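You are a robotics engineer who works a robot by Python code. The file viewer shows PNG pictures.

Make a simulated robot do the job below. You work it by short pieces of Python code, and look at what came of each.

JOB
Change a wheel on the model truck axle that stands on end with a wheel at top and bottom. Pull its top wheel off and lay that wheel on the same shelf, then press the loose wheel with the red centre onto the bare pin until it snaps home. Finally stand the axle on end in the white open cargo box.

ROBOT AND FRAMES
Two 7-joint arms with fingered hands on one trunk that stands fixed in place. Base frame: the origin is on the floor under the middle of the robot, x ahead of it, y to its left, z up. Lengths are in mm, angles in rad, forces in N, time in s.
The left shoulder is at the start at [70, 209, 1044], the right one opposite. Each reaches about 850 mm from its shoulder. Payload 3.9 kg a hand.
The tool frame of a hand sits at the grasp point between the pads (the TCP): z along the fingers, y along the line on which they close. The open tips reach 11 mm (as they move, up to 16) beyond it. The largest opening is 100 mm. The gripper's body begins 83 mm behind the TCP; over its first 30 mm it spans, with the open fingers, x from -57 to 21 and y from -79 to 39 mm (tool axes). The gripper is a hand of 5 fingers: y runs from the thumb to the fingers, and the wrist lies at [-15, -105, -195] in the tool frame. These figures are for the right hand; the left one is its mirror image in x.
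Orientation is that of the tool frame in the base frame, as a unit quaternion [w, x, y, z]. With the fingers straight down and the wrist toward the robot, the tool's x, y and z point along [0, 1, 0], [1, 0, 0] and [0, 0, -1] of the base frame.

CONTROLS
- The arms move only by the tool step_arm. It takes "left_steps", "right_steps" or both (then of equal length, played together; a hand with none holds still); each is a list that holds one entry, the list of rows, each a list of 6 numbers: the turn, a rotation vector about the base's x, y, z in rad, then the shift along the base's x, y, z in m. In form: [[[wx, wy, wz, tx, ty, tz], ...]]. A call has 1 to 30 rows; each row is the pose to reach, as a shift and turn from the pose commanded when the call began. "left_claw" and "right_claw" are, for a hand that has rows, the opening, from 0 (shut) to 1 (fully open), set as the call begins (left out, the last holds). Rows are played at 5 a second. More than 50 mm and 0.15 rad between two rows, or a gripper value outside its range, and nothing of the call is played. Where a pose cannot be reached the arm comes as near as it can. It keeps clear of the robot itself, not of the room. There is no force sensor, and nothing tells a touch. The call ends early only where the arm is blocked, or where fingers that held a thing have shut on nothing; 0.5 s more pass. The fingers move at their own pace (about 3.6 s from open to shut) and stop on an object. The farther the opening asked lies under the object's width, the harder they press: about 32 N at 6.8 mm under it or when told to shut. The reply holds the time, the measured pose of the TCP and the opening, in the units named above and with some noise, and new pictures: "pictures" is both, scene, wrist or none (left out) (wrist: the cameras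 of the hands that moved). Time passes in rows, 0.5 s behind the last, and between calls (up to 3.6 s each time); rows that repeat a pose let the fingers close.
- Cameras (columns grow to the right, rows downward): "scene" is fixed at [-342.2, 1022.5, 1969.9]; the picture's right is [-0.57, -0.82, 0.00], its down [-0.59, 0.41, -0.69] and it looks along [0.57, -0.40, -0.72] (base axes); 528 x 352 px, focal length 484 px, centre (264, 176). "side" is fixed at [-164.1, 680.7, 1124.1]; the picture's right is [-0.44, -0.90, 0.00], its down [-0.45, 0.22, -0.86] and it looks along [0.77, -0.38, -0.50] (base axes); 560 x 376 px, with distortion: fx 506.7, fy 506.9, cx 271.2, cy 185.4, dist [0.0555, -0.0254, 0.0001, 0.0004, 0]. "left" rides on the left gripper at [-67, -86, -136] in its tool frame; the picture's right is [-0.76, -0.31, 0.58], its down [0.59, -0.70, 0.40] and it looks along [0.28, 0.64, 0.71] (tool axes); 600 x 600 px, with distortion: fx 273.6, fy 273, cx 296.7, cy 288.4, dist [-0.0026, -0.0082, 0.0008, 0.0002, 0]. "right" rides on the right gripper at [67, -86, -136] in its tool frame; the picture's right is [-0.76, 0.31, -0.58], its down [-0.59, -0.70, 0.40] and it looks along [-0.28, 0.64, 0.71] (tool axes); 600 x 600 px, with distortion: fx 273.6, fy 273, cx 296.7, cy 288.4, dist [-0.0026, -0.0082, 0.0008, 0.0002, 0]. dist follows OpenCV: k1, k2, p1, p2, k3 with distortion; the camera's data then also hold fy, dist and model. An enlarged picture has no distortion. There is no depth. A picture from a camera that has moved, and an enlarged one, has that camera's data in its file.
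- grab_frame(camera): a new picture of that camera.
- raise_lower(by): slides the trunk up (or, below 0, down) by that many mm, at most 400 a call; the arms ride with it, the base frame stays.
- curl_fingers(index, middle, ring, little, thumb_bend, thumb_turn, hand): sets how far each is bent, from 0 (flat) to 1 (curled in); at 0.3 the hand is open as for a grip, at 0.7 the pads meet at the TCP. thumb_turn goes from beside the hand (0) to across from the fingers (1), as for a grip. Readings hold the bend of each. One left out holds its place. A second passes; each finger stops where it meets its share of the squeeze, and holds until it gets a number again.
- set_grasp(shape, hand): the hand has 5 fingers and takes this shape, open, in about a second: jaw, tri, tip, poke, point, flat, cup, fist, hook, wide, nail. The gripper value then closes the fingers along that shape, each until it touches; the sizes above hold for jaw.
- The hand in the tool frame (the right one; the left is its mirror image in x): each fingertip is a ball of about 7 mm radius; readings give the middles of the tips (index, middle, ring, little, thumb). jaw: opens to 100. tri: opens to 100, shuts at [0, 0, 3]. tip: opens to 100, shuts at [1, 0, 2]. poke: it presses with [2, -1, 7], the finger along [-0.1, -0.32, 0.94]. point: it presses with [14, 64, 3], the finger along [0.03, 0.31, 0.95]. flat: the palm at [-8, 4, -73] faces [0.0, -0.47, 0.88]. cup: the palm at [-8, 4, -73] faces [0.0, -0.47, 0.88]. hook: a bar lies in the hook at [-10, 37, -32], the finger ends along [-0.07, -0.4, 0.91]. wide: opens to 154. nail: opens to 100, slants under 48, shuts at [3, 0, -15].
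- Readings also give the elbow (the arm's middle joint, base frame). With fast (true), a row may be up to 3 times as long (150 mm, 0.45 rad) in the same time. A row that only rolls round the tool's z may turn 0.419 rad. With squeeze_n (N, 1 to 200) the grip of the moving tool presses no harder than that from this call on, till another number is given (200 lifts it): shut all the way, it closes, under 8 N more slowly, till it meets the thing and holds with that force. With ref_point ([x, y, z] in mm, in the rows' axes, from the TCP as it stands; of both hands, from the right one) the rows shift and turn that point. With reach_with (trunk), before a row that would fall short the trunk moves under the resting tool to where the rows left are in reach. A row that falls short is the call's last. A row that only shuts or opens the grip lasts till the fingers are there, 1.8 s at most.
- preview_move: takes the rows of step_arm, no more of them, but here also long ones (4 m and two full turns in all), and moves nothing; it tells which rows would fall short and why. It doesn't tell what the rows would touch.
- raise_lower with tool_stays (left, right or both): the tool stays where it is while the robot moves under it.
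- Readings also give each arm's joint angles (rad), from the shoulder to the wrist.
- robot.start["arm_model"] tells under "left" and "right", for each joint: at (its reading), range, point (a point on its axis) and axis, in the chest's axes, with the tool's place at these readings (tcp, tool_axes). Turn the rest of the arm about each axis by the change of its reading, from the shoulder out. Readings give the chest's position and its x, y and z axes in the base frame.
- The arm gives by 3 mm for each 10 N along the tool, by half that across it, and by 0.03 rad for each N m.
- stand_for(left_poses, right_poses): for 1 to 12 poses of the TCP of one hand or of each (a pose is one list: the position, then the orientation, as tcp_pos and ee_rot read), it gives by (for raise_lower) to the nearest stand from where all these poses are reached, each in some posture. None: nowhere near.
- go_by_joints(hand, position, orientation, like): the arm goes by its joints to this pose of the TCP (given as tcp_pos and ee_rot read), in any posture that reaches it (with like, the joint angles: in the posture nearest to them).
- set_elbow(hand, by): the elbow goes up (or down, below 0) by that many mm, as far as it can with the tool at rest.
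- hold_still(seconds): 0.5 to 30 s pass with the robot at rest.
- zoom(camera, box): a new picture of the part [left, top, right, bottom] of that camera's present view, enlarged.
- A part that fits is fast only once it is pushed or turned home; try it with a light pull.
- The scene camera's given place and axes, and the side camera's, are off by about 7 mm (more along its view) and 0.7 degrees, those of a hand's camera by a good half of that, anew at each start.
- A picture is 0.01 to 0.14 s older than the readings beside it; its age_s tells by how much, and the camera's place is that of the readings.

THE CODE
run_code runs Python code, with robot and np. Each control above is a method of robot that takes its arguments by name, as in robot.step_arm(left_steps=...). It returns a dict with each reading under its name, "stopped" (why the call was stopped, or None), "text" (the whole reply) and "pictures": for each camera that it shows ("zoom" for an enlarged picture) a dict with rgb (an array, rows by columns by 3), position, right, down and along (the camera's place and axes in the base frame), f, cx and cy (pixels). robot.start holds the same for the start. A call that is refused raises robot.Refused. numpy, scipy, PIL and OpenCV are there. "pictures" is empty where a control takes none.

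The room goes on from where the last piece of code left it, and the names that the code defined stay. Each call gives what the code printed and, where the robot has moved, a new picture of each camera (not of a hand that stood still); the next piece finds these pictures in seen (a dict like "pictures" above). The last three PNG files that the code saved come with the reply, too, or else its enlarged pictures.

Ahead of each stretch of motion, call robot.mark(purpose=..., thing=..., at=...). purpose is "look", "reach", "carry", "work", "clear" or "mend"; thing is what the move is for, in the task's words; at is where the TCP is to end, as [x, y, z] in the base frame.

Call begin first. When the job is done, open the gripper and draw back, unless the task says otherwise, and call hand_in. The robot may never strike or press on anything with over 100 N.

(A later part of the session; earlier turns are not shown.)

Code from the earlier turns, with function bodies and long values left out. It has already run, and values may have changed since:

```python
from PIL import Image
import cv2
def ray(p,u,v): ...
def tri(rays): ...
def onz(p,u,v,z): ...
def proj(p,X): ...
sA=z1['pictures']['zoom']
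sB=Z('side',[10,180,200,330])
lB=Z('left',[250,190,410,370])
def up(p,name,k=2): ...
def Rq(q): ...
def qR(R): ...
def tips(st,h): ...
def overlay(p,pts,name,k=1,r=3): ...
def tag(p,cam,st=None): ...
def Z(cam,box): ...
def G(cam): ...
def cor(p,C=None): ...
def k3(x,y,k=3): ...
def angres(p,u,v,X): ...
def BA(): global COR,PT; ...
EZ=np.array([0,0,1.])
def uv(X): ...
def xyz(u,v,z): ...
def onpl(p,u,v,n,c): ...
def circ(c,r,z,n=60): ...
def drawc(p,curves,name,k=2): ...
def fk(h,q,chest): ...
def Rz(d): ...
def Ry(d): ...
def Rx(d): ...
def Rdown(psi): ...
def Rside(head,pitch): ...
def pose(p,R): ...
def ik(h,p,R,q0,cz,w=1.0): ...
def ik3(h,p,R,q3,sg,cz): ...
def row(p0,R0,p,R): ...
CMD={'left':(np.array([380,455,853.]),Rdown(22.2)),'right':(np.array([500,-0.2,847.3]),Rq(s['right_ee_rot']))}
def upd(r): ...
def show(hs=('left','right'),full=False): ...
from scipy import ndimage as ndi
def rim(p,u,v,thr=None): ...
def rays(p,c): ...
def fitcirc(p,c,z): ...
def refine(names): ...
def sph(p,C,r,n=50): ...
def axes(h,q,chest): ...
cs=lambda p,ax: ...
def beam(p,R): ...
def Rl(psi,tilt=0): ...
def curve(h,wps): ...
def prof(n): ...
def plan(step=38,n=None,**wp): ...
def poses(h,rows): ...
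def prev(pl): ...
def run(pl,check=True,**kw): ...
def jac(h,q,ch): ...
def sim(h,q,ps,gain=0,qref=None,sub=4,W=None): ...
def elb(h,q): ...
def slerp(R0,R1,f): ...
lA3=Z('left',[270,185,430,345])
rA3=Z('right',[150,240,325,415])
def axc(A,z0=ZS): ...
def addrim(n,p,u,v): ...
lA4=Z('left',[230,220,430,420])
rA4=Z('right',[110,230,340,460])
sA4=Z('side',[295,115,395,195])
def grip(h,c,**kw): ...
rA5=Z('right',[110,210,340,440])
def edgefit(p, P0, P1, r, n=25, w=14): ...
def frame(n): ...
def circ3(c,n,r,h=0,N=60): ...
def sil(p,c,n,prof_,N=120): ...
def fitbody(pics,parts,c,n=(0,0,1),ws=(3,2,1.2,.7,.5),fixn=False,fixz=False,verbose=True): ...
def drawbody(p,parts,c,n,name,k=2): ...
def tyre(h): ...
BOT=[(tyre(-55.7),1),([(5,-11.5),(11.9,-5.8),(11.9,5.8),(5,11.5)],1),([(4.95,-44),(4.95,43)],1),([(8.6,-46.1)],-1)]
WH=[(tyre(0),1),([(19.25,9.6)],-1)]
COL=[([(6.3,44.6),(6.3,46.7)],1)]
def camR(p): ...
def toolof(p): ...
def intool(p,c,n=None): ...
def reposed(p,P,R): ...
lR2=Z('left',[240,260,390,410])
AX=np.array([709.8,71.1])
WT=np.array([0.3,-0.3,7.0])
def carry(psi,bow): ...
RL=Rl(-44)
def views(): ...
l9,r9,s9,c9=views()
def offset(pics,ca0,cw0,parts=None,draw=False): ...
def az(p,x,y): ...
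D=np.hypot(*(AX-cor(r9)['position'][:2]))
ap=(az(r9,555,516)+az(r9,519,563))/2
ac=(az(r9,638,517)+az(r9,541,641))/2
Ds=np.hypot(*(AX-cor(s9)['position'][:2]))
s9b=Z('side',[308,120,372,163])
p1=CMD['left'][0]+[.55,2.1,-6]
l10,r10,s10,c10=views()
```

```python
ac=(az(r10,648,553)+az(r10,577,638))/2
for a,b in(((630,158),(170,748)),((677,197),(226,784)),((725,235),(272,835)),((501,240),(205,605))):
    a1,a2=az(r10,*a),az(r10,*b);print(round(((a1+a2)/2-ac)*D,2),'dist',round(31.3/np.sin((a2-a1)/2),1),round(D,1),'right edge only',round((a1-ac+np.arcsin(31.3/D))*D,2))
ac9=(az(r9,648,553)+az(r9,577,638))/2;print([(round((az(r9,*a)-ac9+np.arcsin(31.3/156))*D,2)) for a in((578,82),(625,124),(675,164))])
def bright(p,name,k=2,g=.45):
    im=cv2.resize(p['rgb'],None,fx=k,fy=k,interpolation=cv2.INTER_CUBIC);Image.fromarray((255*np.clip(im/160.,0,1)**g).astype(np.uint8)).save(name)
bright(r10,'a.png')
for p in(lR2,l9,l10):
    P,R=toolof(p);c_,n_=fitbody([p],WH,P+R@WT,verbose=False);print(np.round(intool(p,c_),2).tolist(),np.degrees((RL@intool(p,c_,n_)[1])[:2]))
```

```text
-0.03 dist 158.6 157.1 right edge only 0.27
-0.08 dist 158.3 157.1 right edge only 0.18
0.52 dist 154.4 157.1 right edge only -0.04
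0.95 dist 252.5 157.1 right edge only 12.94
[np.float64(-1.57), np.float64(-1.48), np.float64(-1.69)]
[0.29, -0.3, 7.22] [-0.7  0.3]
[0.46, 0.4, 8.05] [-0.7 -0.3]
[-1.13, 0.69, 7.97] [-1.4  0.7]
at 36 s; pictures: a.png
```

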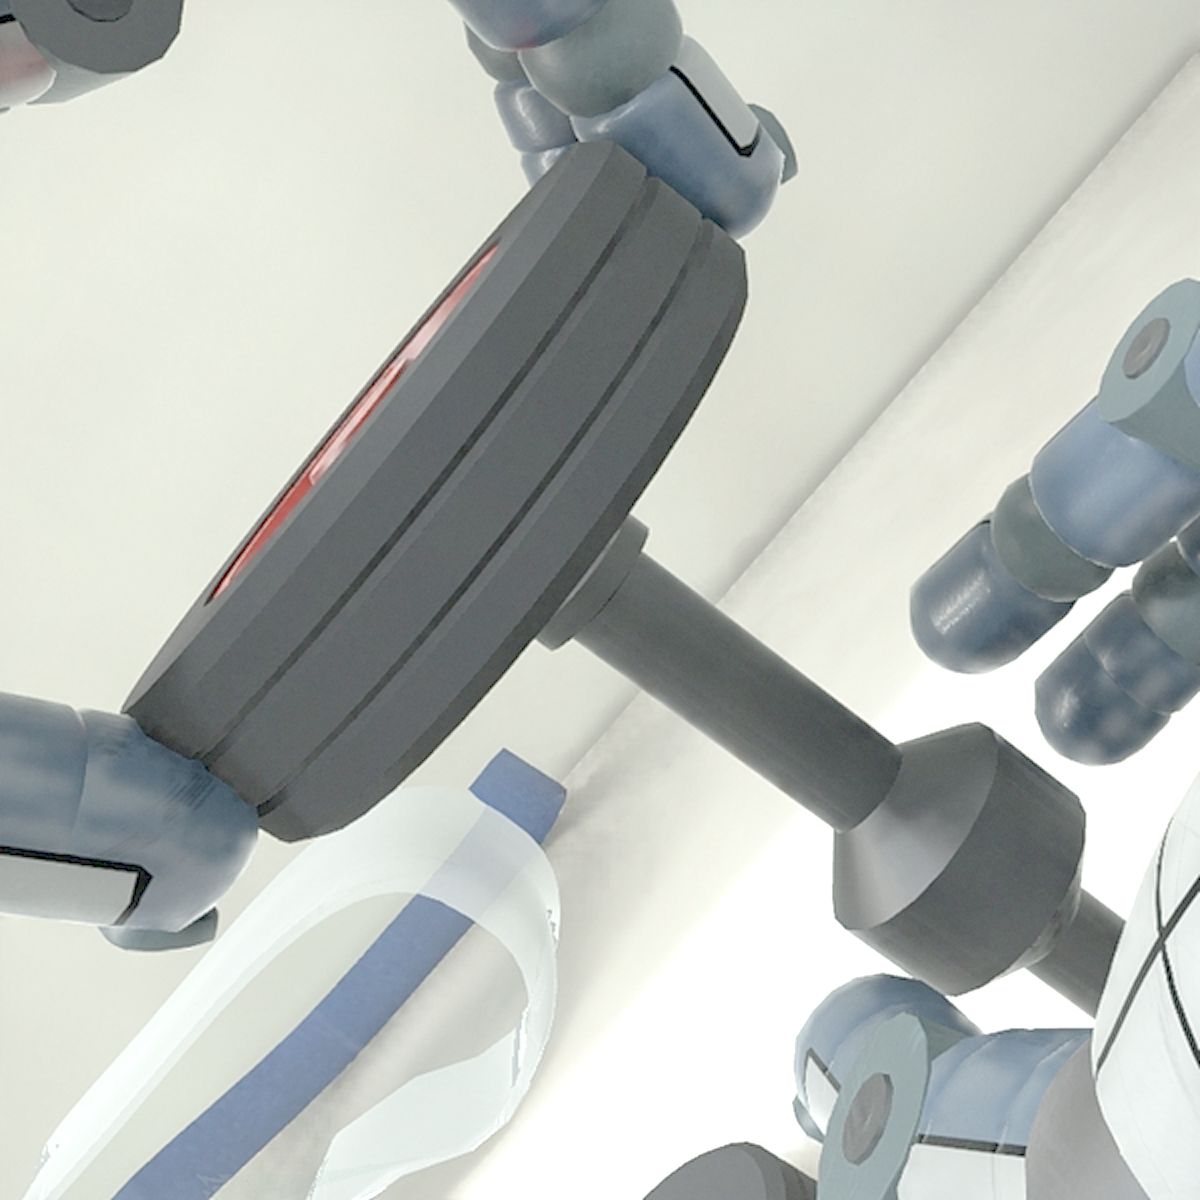

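```python
P10=CMD['left'][0].copy()
robot.mark(purpose='work',thing='red wheel onto the bare pin',at=(P10-[0,0,11]).tolist())
run({'left':[row(*CMD['left'],P10-[0,0,d],RL) for d in(1.2,2.6,4,5.5,7.5,9.5,11)]});show()
l11,r11,s11,c11=views();bright(r11,'b.png')
off=offset([l11,r11,s11],np.array([*AX,588]),[AX[0],AX[1],645],BOT)
```

```text
["left joints allow a turn about the tool's z of: [0.873, 0.0]"]
t 37.7 stopped None chest [-0.4, -0.7, 825.5]
left [707.6  71.6 650.1] err [-1.9 -1.   5.6] rot [0.22, -0.2, 0.37] w 52.7
  tips [[-7.9, 36.0, 3.3], [8.1, 35.9, 4.1], [22.9, -19.8, -54.9], [32.7, -16.8, -62.7], [0.5, -34.6, 3.0]] bend [0.47, 0.46, 1.0, 1.0, 0.5, 1.0]
right [711.   66.6 588.4] err [-0.4 -1.   0.6] rot [-0.12, -0.25, 0.04] w 34.0
  tips [[8.7, 24.2, 4.0], [-9.3, 23.8, 5.0], [-24.2, -17.1, -41.3], [-33.2, -16.3, -49.8], [0.0, -24.7, 3.3]] bend [0.57, 0.57, 0.94, 0.96, 0.56, 1.0]
left axle [707.8  71.9 591.5] hole-axle [2.92, 0.31, 41.59] lat [-0.14, 0.99] -0.1 tilt [-0.1, 0.06] lat tilt 0.08
right axle [708.4  70.4 590.7] hole-axle [-5.23, -6.11, 46.82] lat [-0.54, 0.84] -2.33 tilt [2.27, 1.75] lat tilt 0.25
side axle [710.3  71.6 588. ] hole-axle [-2.38, 1.61, 47.4] lat [0.57, 0.82] -0.02 tilt [0.32, 0.1] lat tilt 0.26
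offset [1.83, -0.78] res [-0.93, 0.68, 0.42]
at 38 s; pictures: scene, left, side, a.png, c.png, b.png
```

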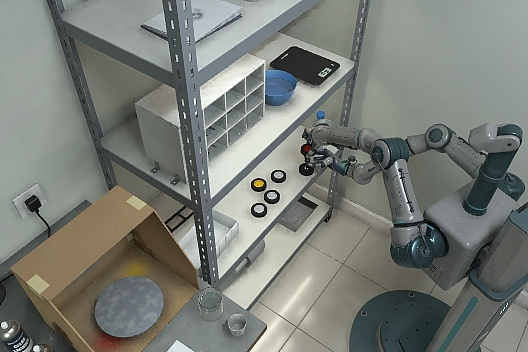

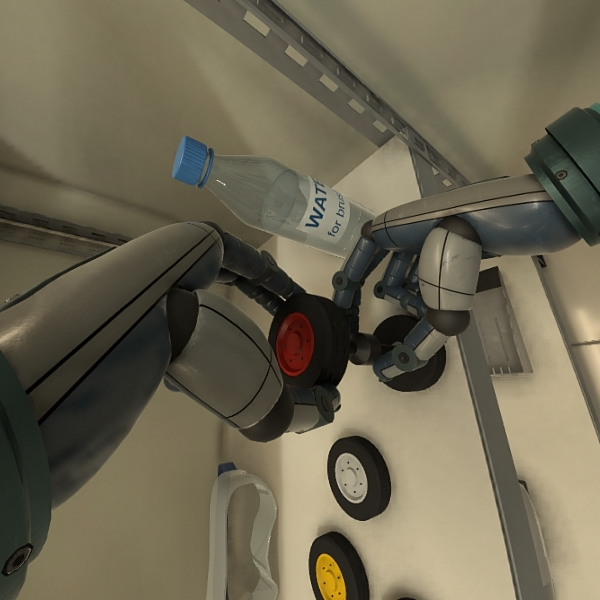

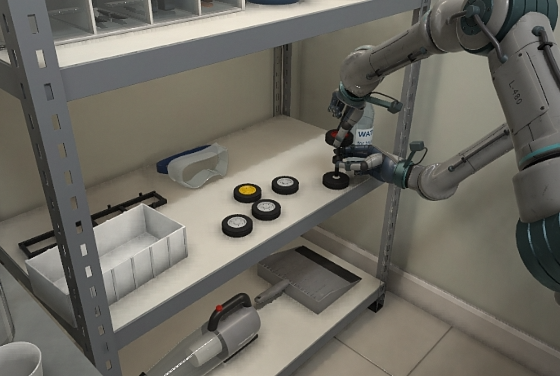

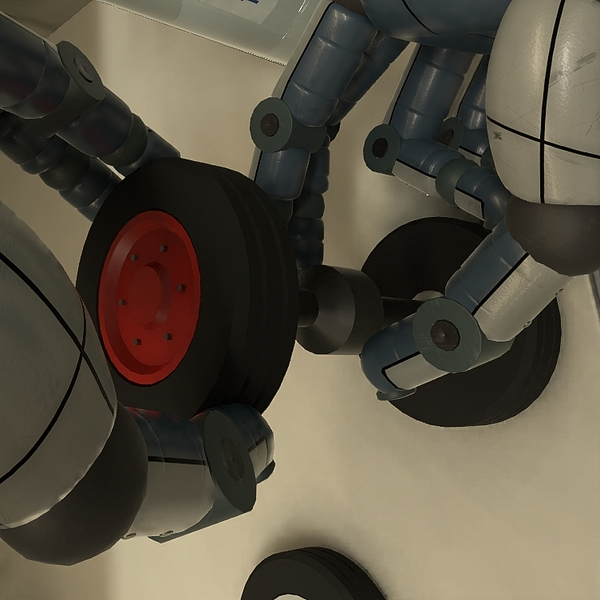

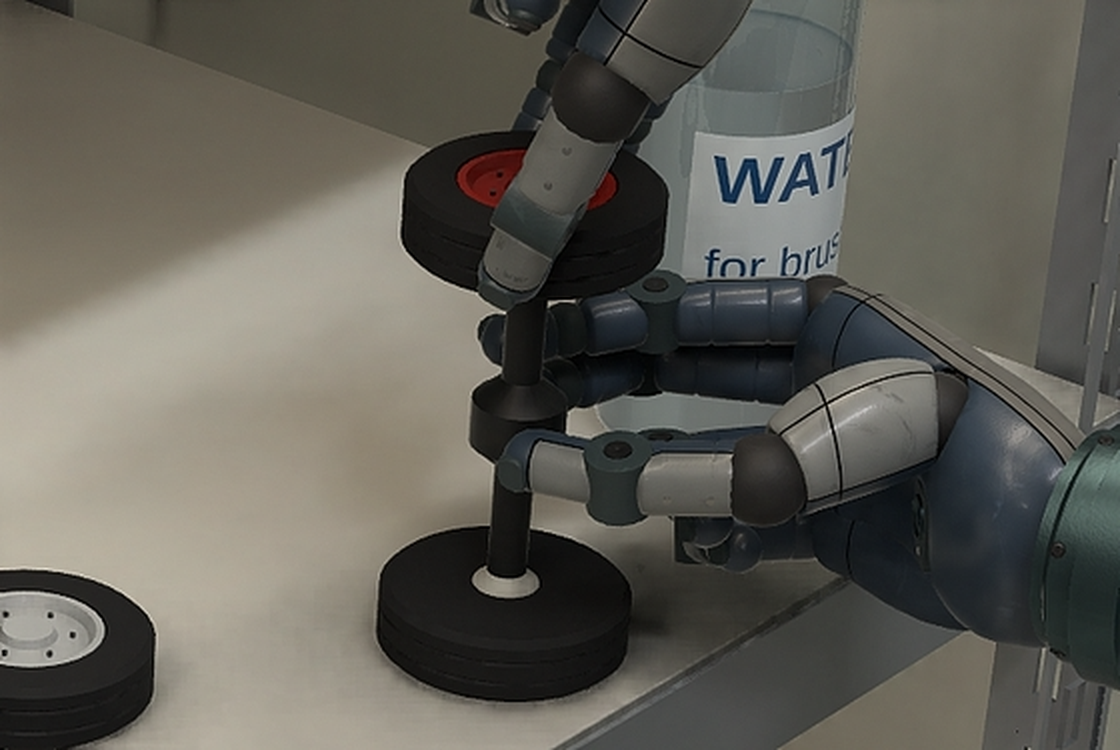

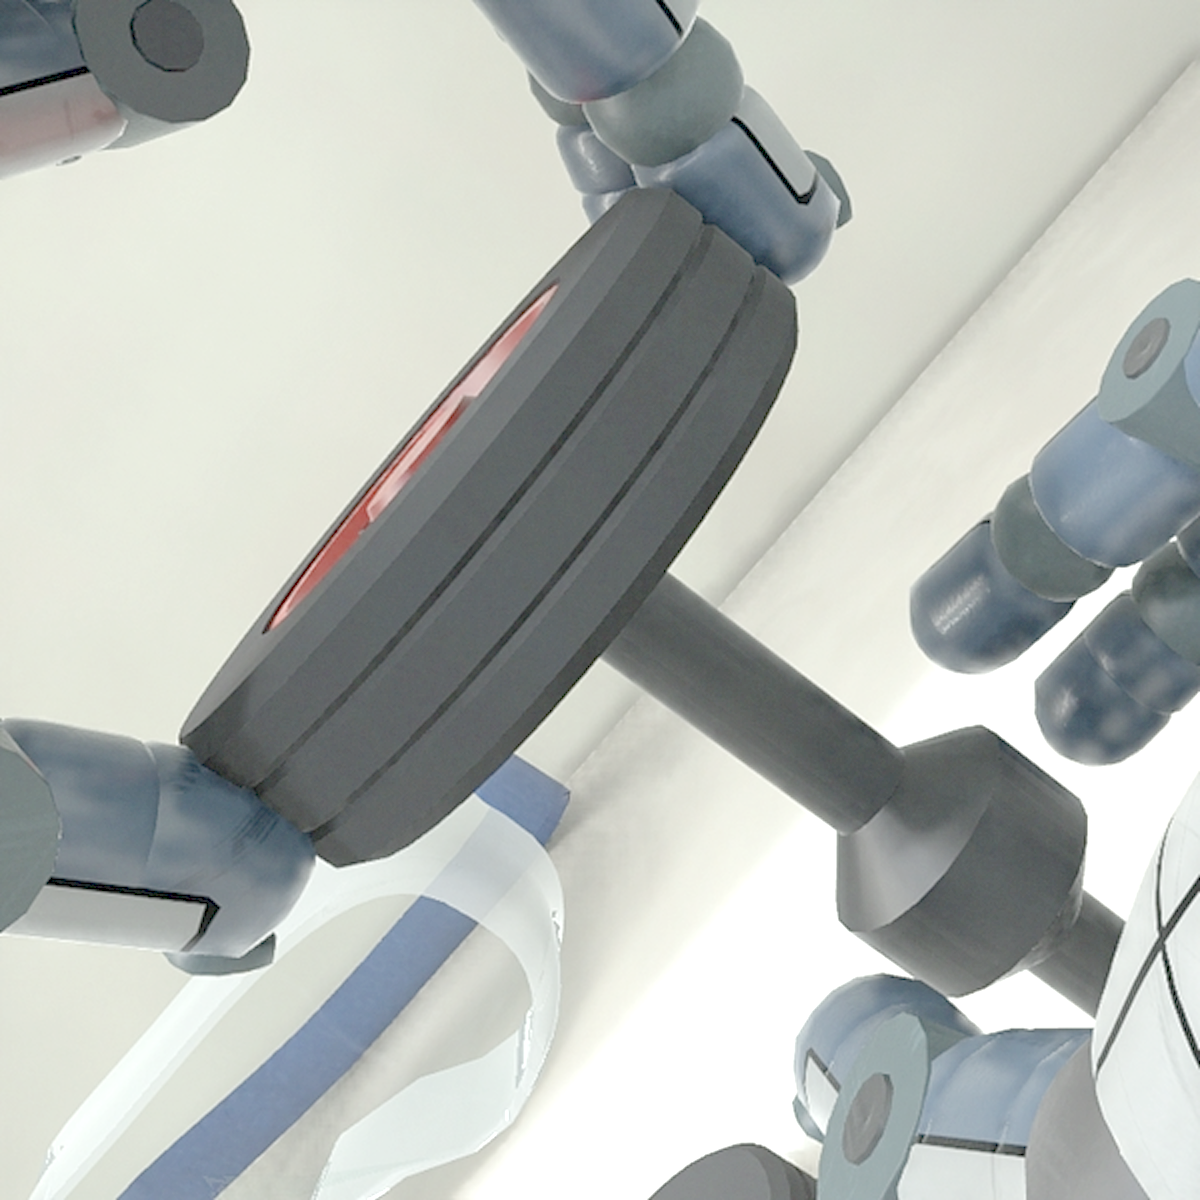

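```python
DIF=[BOT[1],([(4.95,-20),(4.95,32)],1)]
def heights(p,c0,n=(0,0,1),fixn=True):
    ca,na=fitbody([p],DIF,c0,n,fixn=fixn,ws=(3,3,2,1.2,.7,.5,.4),verbose=False);q=cor(p)
    e=q['position']-ca;e-=na*(e@na);Dd=np.linalg.norm(e);e/=Dd;l=np.cross(na,e)
    g=ndi.gaussian_filter(p['rgb'].astype(float).mean(2),.6);hs=np.arange(44,68,.05)
    v=0
    for a in np.radians(np.arange(-12,13,2)):
        u=proj(q,ca+31.2*(e*np.cos(a)+l*np.sin(a))+np.outer(hs,na));v=v+ndi.map_coordinates(g,[u[:,1],u[:,0]],order=1)
    v=v-ndi.median_filter(v,61)
    g1=hs[(hs>50.5)&(hs<56)][v[(hs>50.5)&(hs<56)].argmin()];g2=hs[(hs>56.5)&(hs<62)][v[(hs>56.5)&(hs<62)].argmin()]
    hs=np.arange(60,70,.02);u=proj(q,ca-29.3*e+np.outer(hs,na));top=hs[np.gradient(ndi.gaussian_filter1d(ndi.map_coordinates(g,[u[:,1],u[:,0]],order=1),6))[175:].argmax()+175]
    print(p['cam'],'dist',round(Dd,1),'grooves',round(g1,2),round(g2,2),'far top',round(top,2))
heights(rA3,PT['diff']);heights(rA4,PT['diff']);heights(rA5,PT['diff']+[-2,1,0]);heights(r11,[708.4,70.3,590.5])
# side camera: same fixed view, old seated wheel against the new one
for p,c0 in((sA,PT['diff']),(sA4,PT['diff']),(s11,np.array([710.3,71.6,588]))):
    ca,_=fitbody([p],[BOT[0],BOT[3]],c0,fixn=True,fixz=True,verbose=False);cw,_=fitbody([p],WH[:1],ca+[0,0,55.7],fixn=True,fixz=True,verbose=False)
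    o=cor(p)['position'];d=cw-o;k=np.hypot(*(ca-o)[:2])/np.hypot(*d[:2]);print('side height',round((o+d*k)[2]-ca[2],2))
```

```text
right dist 217.2 grooves 53.2 58.9 far top 64.48
right dist 157.4 grooves 53.2 58.9 far top 64.54
right dist 156.1 grooves 52.85 58.5 far top 64.62
right dist 156.4 grooves 53.1 58.75 far top 64.34
side height 55.79
side height 55.84
side height 55.76
at 38 s; pictures: none, as the robot has not moved
```

```python
robot.mark(purpose='work',thing='red wheel onto the bare pin',at=(P10-[0,0,6.3]).tolist())
run({'left':[row(*CMD['left'],P10-[0,0,d],RL) for d in(12.4,13.4,10,6.3)]});show(['left'])
robot.mark(purpose='reach',thing='model truck axle',at=CMD['right'][0].tolist())
grip('right',0.0,squeeze_n=4);show()
l12,r12,s12,c12=views()
robot.mark(purpose='work',thing='light pull on the red wheel',at=(P10-[0,0,2.8]).tolist())
run({'left':[row(*CMD['left'],P10-[0,0,d],RL) for d in(5.2,4,2.8)]});show()
l13,r13,s13,c13=views();bright(r13,'b.png')
def sideh(p,c0):
    ca,na=fitbody([p],BOT,c0,fixz=True,verbose=False);cb,_=fitbody([p],[BOT[0],BOT[3]],ca,na,fixn=True,fixz=True,verbose=False);cw,_=fitbody([p],WH[:1],cb+na*55.7,na,fixn=True,fixz=True,verbose=False)
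    o=cor(p)['position'];d=cw-o;k=np.hypot(*(cb-o)[:2])/np.hypot(*d[:2])
    k2=np.hypot(*(np.array([710.3,71.6,0])-o)[:2])/np.hypot(*(cb-o)[:2])
    print('side height',round((o+d*k)[2]-cb[2],2),'axle z',round((o+(cb-o)*k2)[2],2),'tilt',np.degrees(na[:2]))
for p in(r12,r13): heights(p,[708.4,70.3,591])
for p in(s11,s12,s13): sideh(p,[710.3,71.6,589])
```

```text
["left joints allow a turn about the tool's z of: [0.873, 0.0]"]
t 38.6 stopped None chest [-0.6, 0.4, 823.6]
left [707.6  71.6 650.4] err [-1.9 -1.   1.2] rot [0.17, -0.08, 0.33] w 52.5
  tips [[-7.9, 36.0, 3.3], [8.1, 35.9, 4.1], [22.9, -19.8, -54.9], [32.7, -16.8, -62.7], [0.5, -34.6, 3.0]] bend [0.47, 0.46, 1.0, 1.0, 0.5, 1.0]
["right joints allow a turn about the tool's z of: [2.269, -1.047]"]
t 40.3 stopped None chest [-0.5, 0.4, 823.8]
left [707.2  71.8 650.4] err [-2.3 -0.8  1.2] rot [0.17, 0.15, 0.51] w 52.5
  tips [[-7.9, 36.0, 3.3], [8.1, 35.9, 4.1], [22.9, -19.8, -54.9], [32.7, -16.8, -62.7], [0.5, -34.6, 3.0]] bend [0.47, 0.46, 1.0, 1.0, 0.5, 1.0]
right [711.7  66.6 587.8] err [ 0.3 -1.  -0. ] rot [-0.2, -0.11, 0.03] w 18.4
  tips [[8.8, 14.3, 3.2], [-8.7, 14.2, 4.4], [-23.2, -17.8, -46.3], [-31.8, -17.0, -54.5], [-0.2, -20.2, 2.5]] bend [0.64, 0.65, 0.96, 0.99, 0.59, 1.0]
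["left joints allow a turn about the tool's z of: [0.873, 0.0]"]
t 41.4 stopped None chest [-0.2, 0.5, 823.7]
left [707.9  72.4 650.9] err [-1.6 -0.2 -1.8] rot [0.3, 0.22, 0.28] w 52.1
  tips [[-11.5, 34.5, 4.1], [8.1, 35.9, 4.1], [22.9, -19.8, -54.9], [32.7, -16.8, -62.7], [-0.4, -34.9, 3.9]] bend [0.47, 0.46, 1.0, 1.0, 0.5, 1.0]
right [711.8  66.8 587.9] err [ 0.4 -0.8  0.1] rot [-0.2, -0.11, 0.03] w 18.1
  tips [[8.8, 14.3, 3.2], [-9.4, 13.1, 4.5], [-22.7, -18.9, -48.9], [-32.1, -17.4, -57.3], [-0.2, -20.2, 2.5]] bend [0.64, 0.65, 0.98, 1.0, 0.59, 1.0]
right dist 155.9 grooves 53.0 58.65 far top 64.38
right dist 155.5 grooves 52.75 58.4 far top 64.28
side height 55.69 axle z 587.96 tilt [-0.2  0.3]
side height 55.72 axle z 587.66 tilt [-0.3  0.2]
side height 55.96 axle z 588.04 tilt [-0.3 -0.2]
at 41 s; pictures: scene, right, side, a.png, c.png, b.png
```

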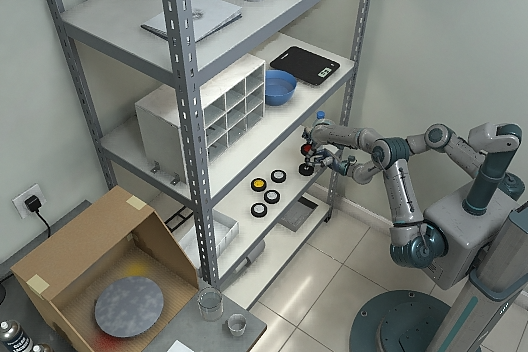

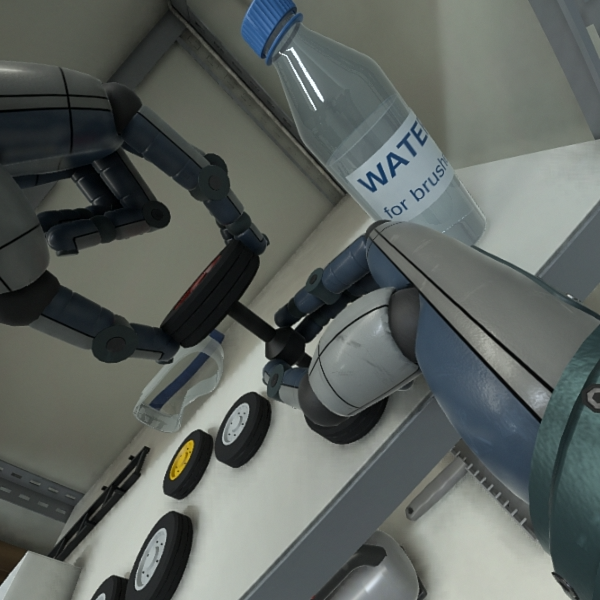

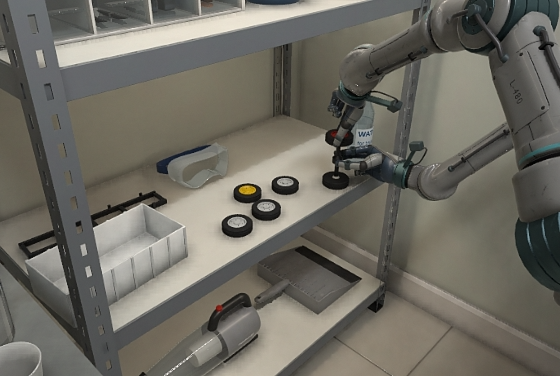

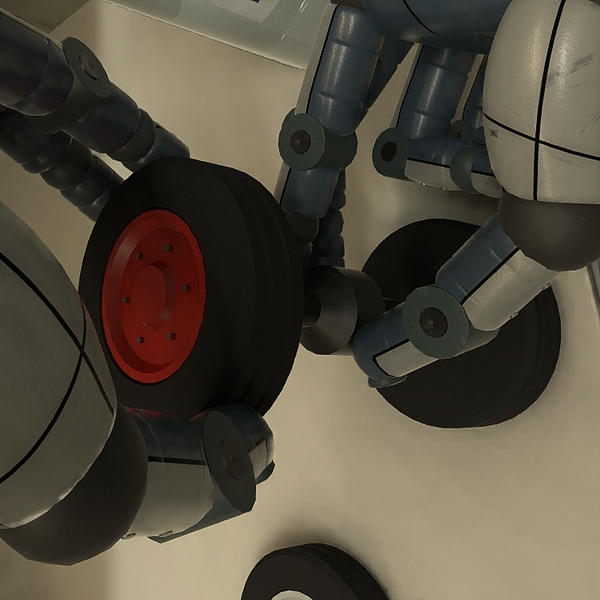

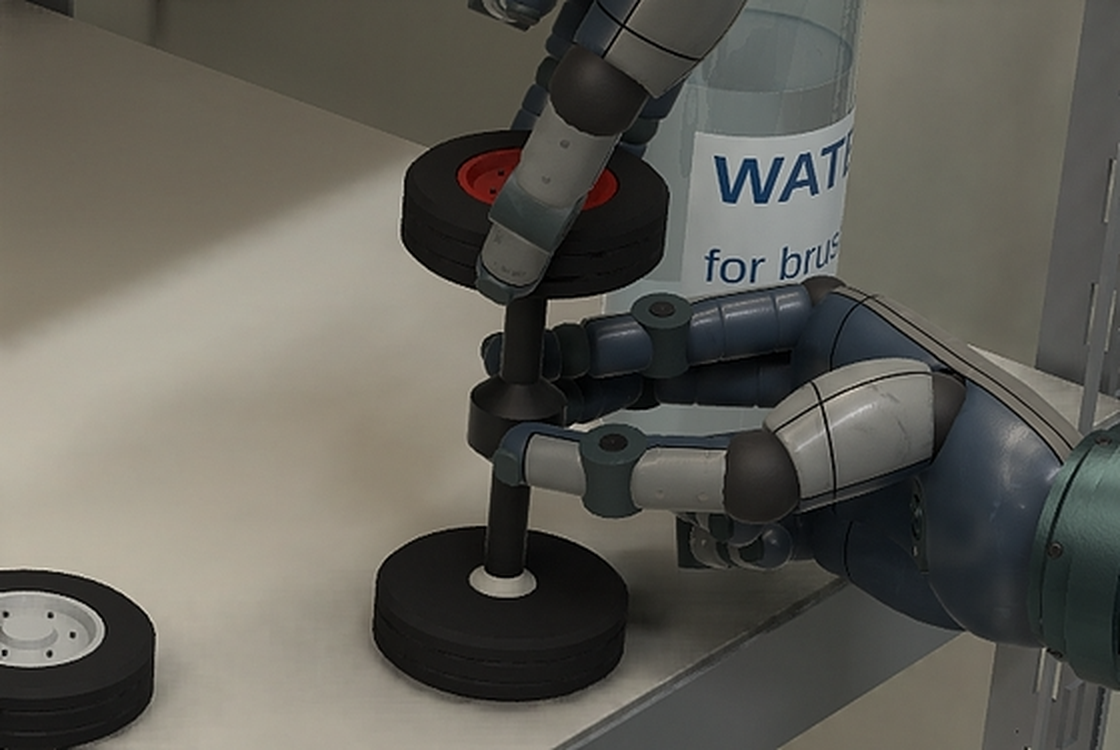

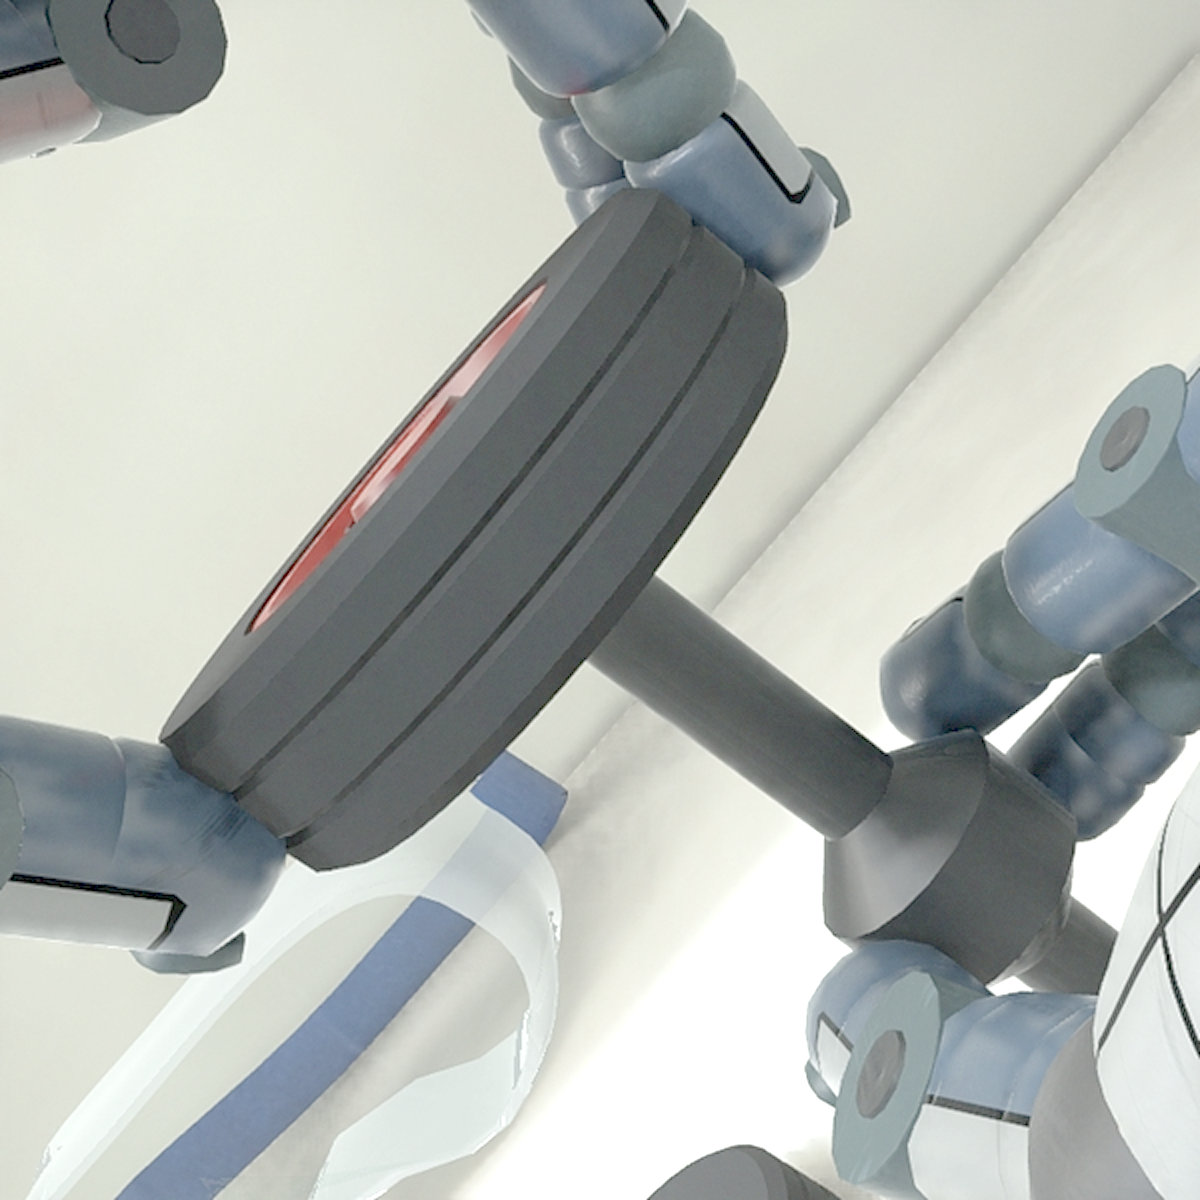

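```python
for p,h in((s9,68),(s10,62),(s13,56)):
    ca,_=fitbody([p],[BOT[0],BOT[3]],[710,71.3,588],fixn=True,fixz=True,verbose=False);cw,_=fitbody([p],WH[:1],ca+[0,0,h],fixn=True,fixz=True,verbose=False)
    o=cor(p)['position'];d=cw-o;k=np.hypot(*(ca-o)[:2])/np.hypot(*d[:2]);print('side height',round((o+d*k)[2]-ca[2],2))
for p in(l11,l12,l13):
    P,R=toolof(p);c_,n_=fitbody([p],WH,P+R@WT,verbose=False);print(np.round(intool(p,c_),2).tolist(),np.degrees((RL@intool(p,c_,n_)[1])[:2]))
for n in('bNR','bFR','bFL','bNL'): print(n,PT[n],uv(PT[n]))
print('floor',tri([ray(cor(sB),381,129),ray(cor(lB),386,182)]))
sB2=Z('side',[10,180,200,330])
```

```text
side height 68.42
side height 59.86
side height 56.06
[0.55, 1.09, 7.62] [0.2 0.2]
[0.61, 1.05, 7.89] [-0.1  0.2]
[-0.27, 1.01, 8.13] [-0.1 -0.2]
bNR [593.7 480.8 592.7] [721.  252.8 592.7]
bFR [705.9 531.4 592.8] [843.6 262.6 592.8]
bFL [611.9 746.8 592.8] [827.7 497.1 592.8]
bNL [496.9 695.2 593. ] [702.  487.3 593. ]
floor (array([701.7, 530.8, 528.4]), [0.2, 0.2])
at 41 s; pictures: 160_zoom.png
```

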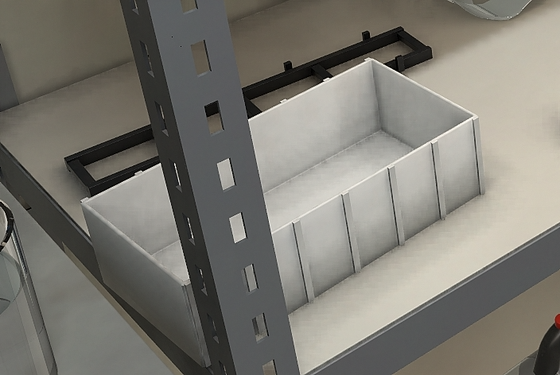

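```python
robot.mark(purpose='work',thing='light pull on the red wheel',at=(P10+[0,0,.4]).tolist())
run({'left':[row(*CMD['left'],P10-[0,0,d],RL) for d in(1.2,-.4)]});show()
l14,r14,s14,c14=views();bright(r14,'b.png')
heights(r14,[708,71,592]);sideh(s14,[710.3,71.6,590])
```

```text
["left joints allow a turn about the tool's z of: [0.873, 0.0]"]
t 42.1 stopped None chest [-0.2, 0.5, 823.8]
left [708.5  70.5 653.3] err [-1.  -2.1 -2.6] rot [0.18, 0.17, 0.36] w 51.9
  tips [[-11.5, 34.5, 4.1], [8.1, 35.9, 4.1], [22.9, -19.8, -54.9], [32.7, -16.8, -62.7], [-0.4, -34.9, 3.9]] bend [0.47, 0.46, 1.0, 1.0, 0.5, 1.0]
right [711.   68.1 588. ] err [-0.4  0.5  0.2] rot [-0.09, -0.14, -0.08] w 19.9
  tips [[9.1, 14.4, 3.3], [-8.4, 12.4, 3.0], [-21.9, -19.0, -50.0], [-31.7, -17.0, -58.5], [1.4, -21.9, 2.9]] bend [0.65, 0.66, 0.99, 1.0, 0.6, 1.0]
right dist 156.4 grooves 53.2 58.95 far top 64.44
side height 56.32 axle z 590.75 tilt [-0.2  0.4]
at 42 s; pictures: scene, side, a.png, c.png, b.png
```

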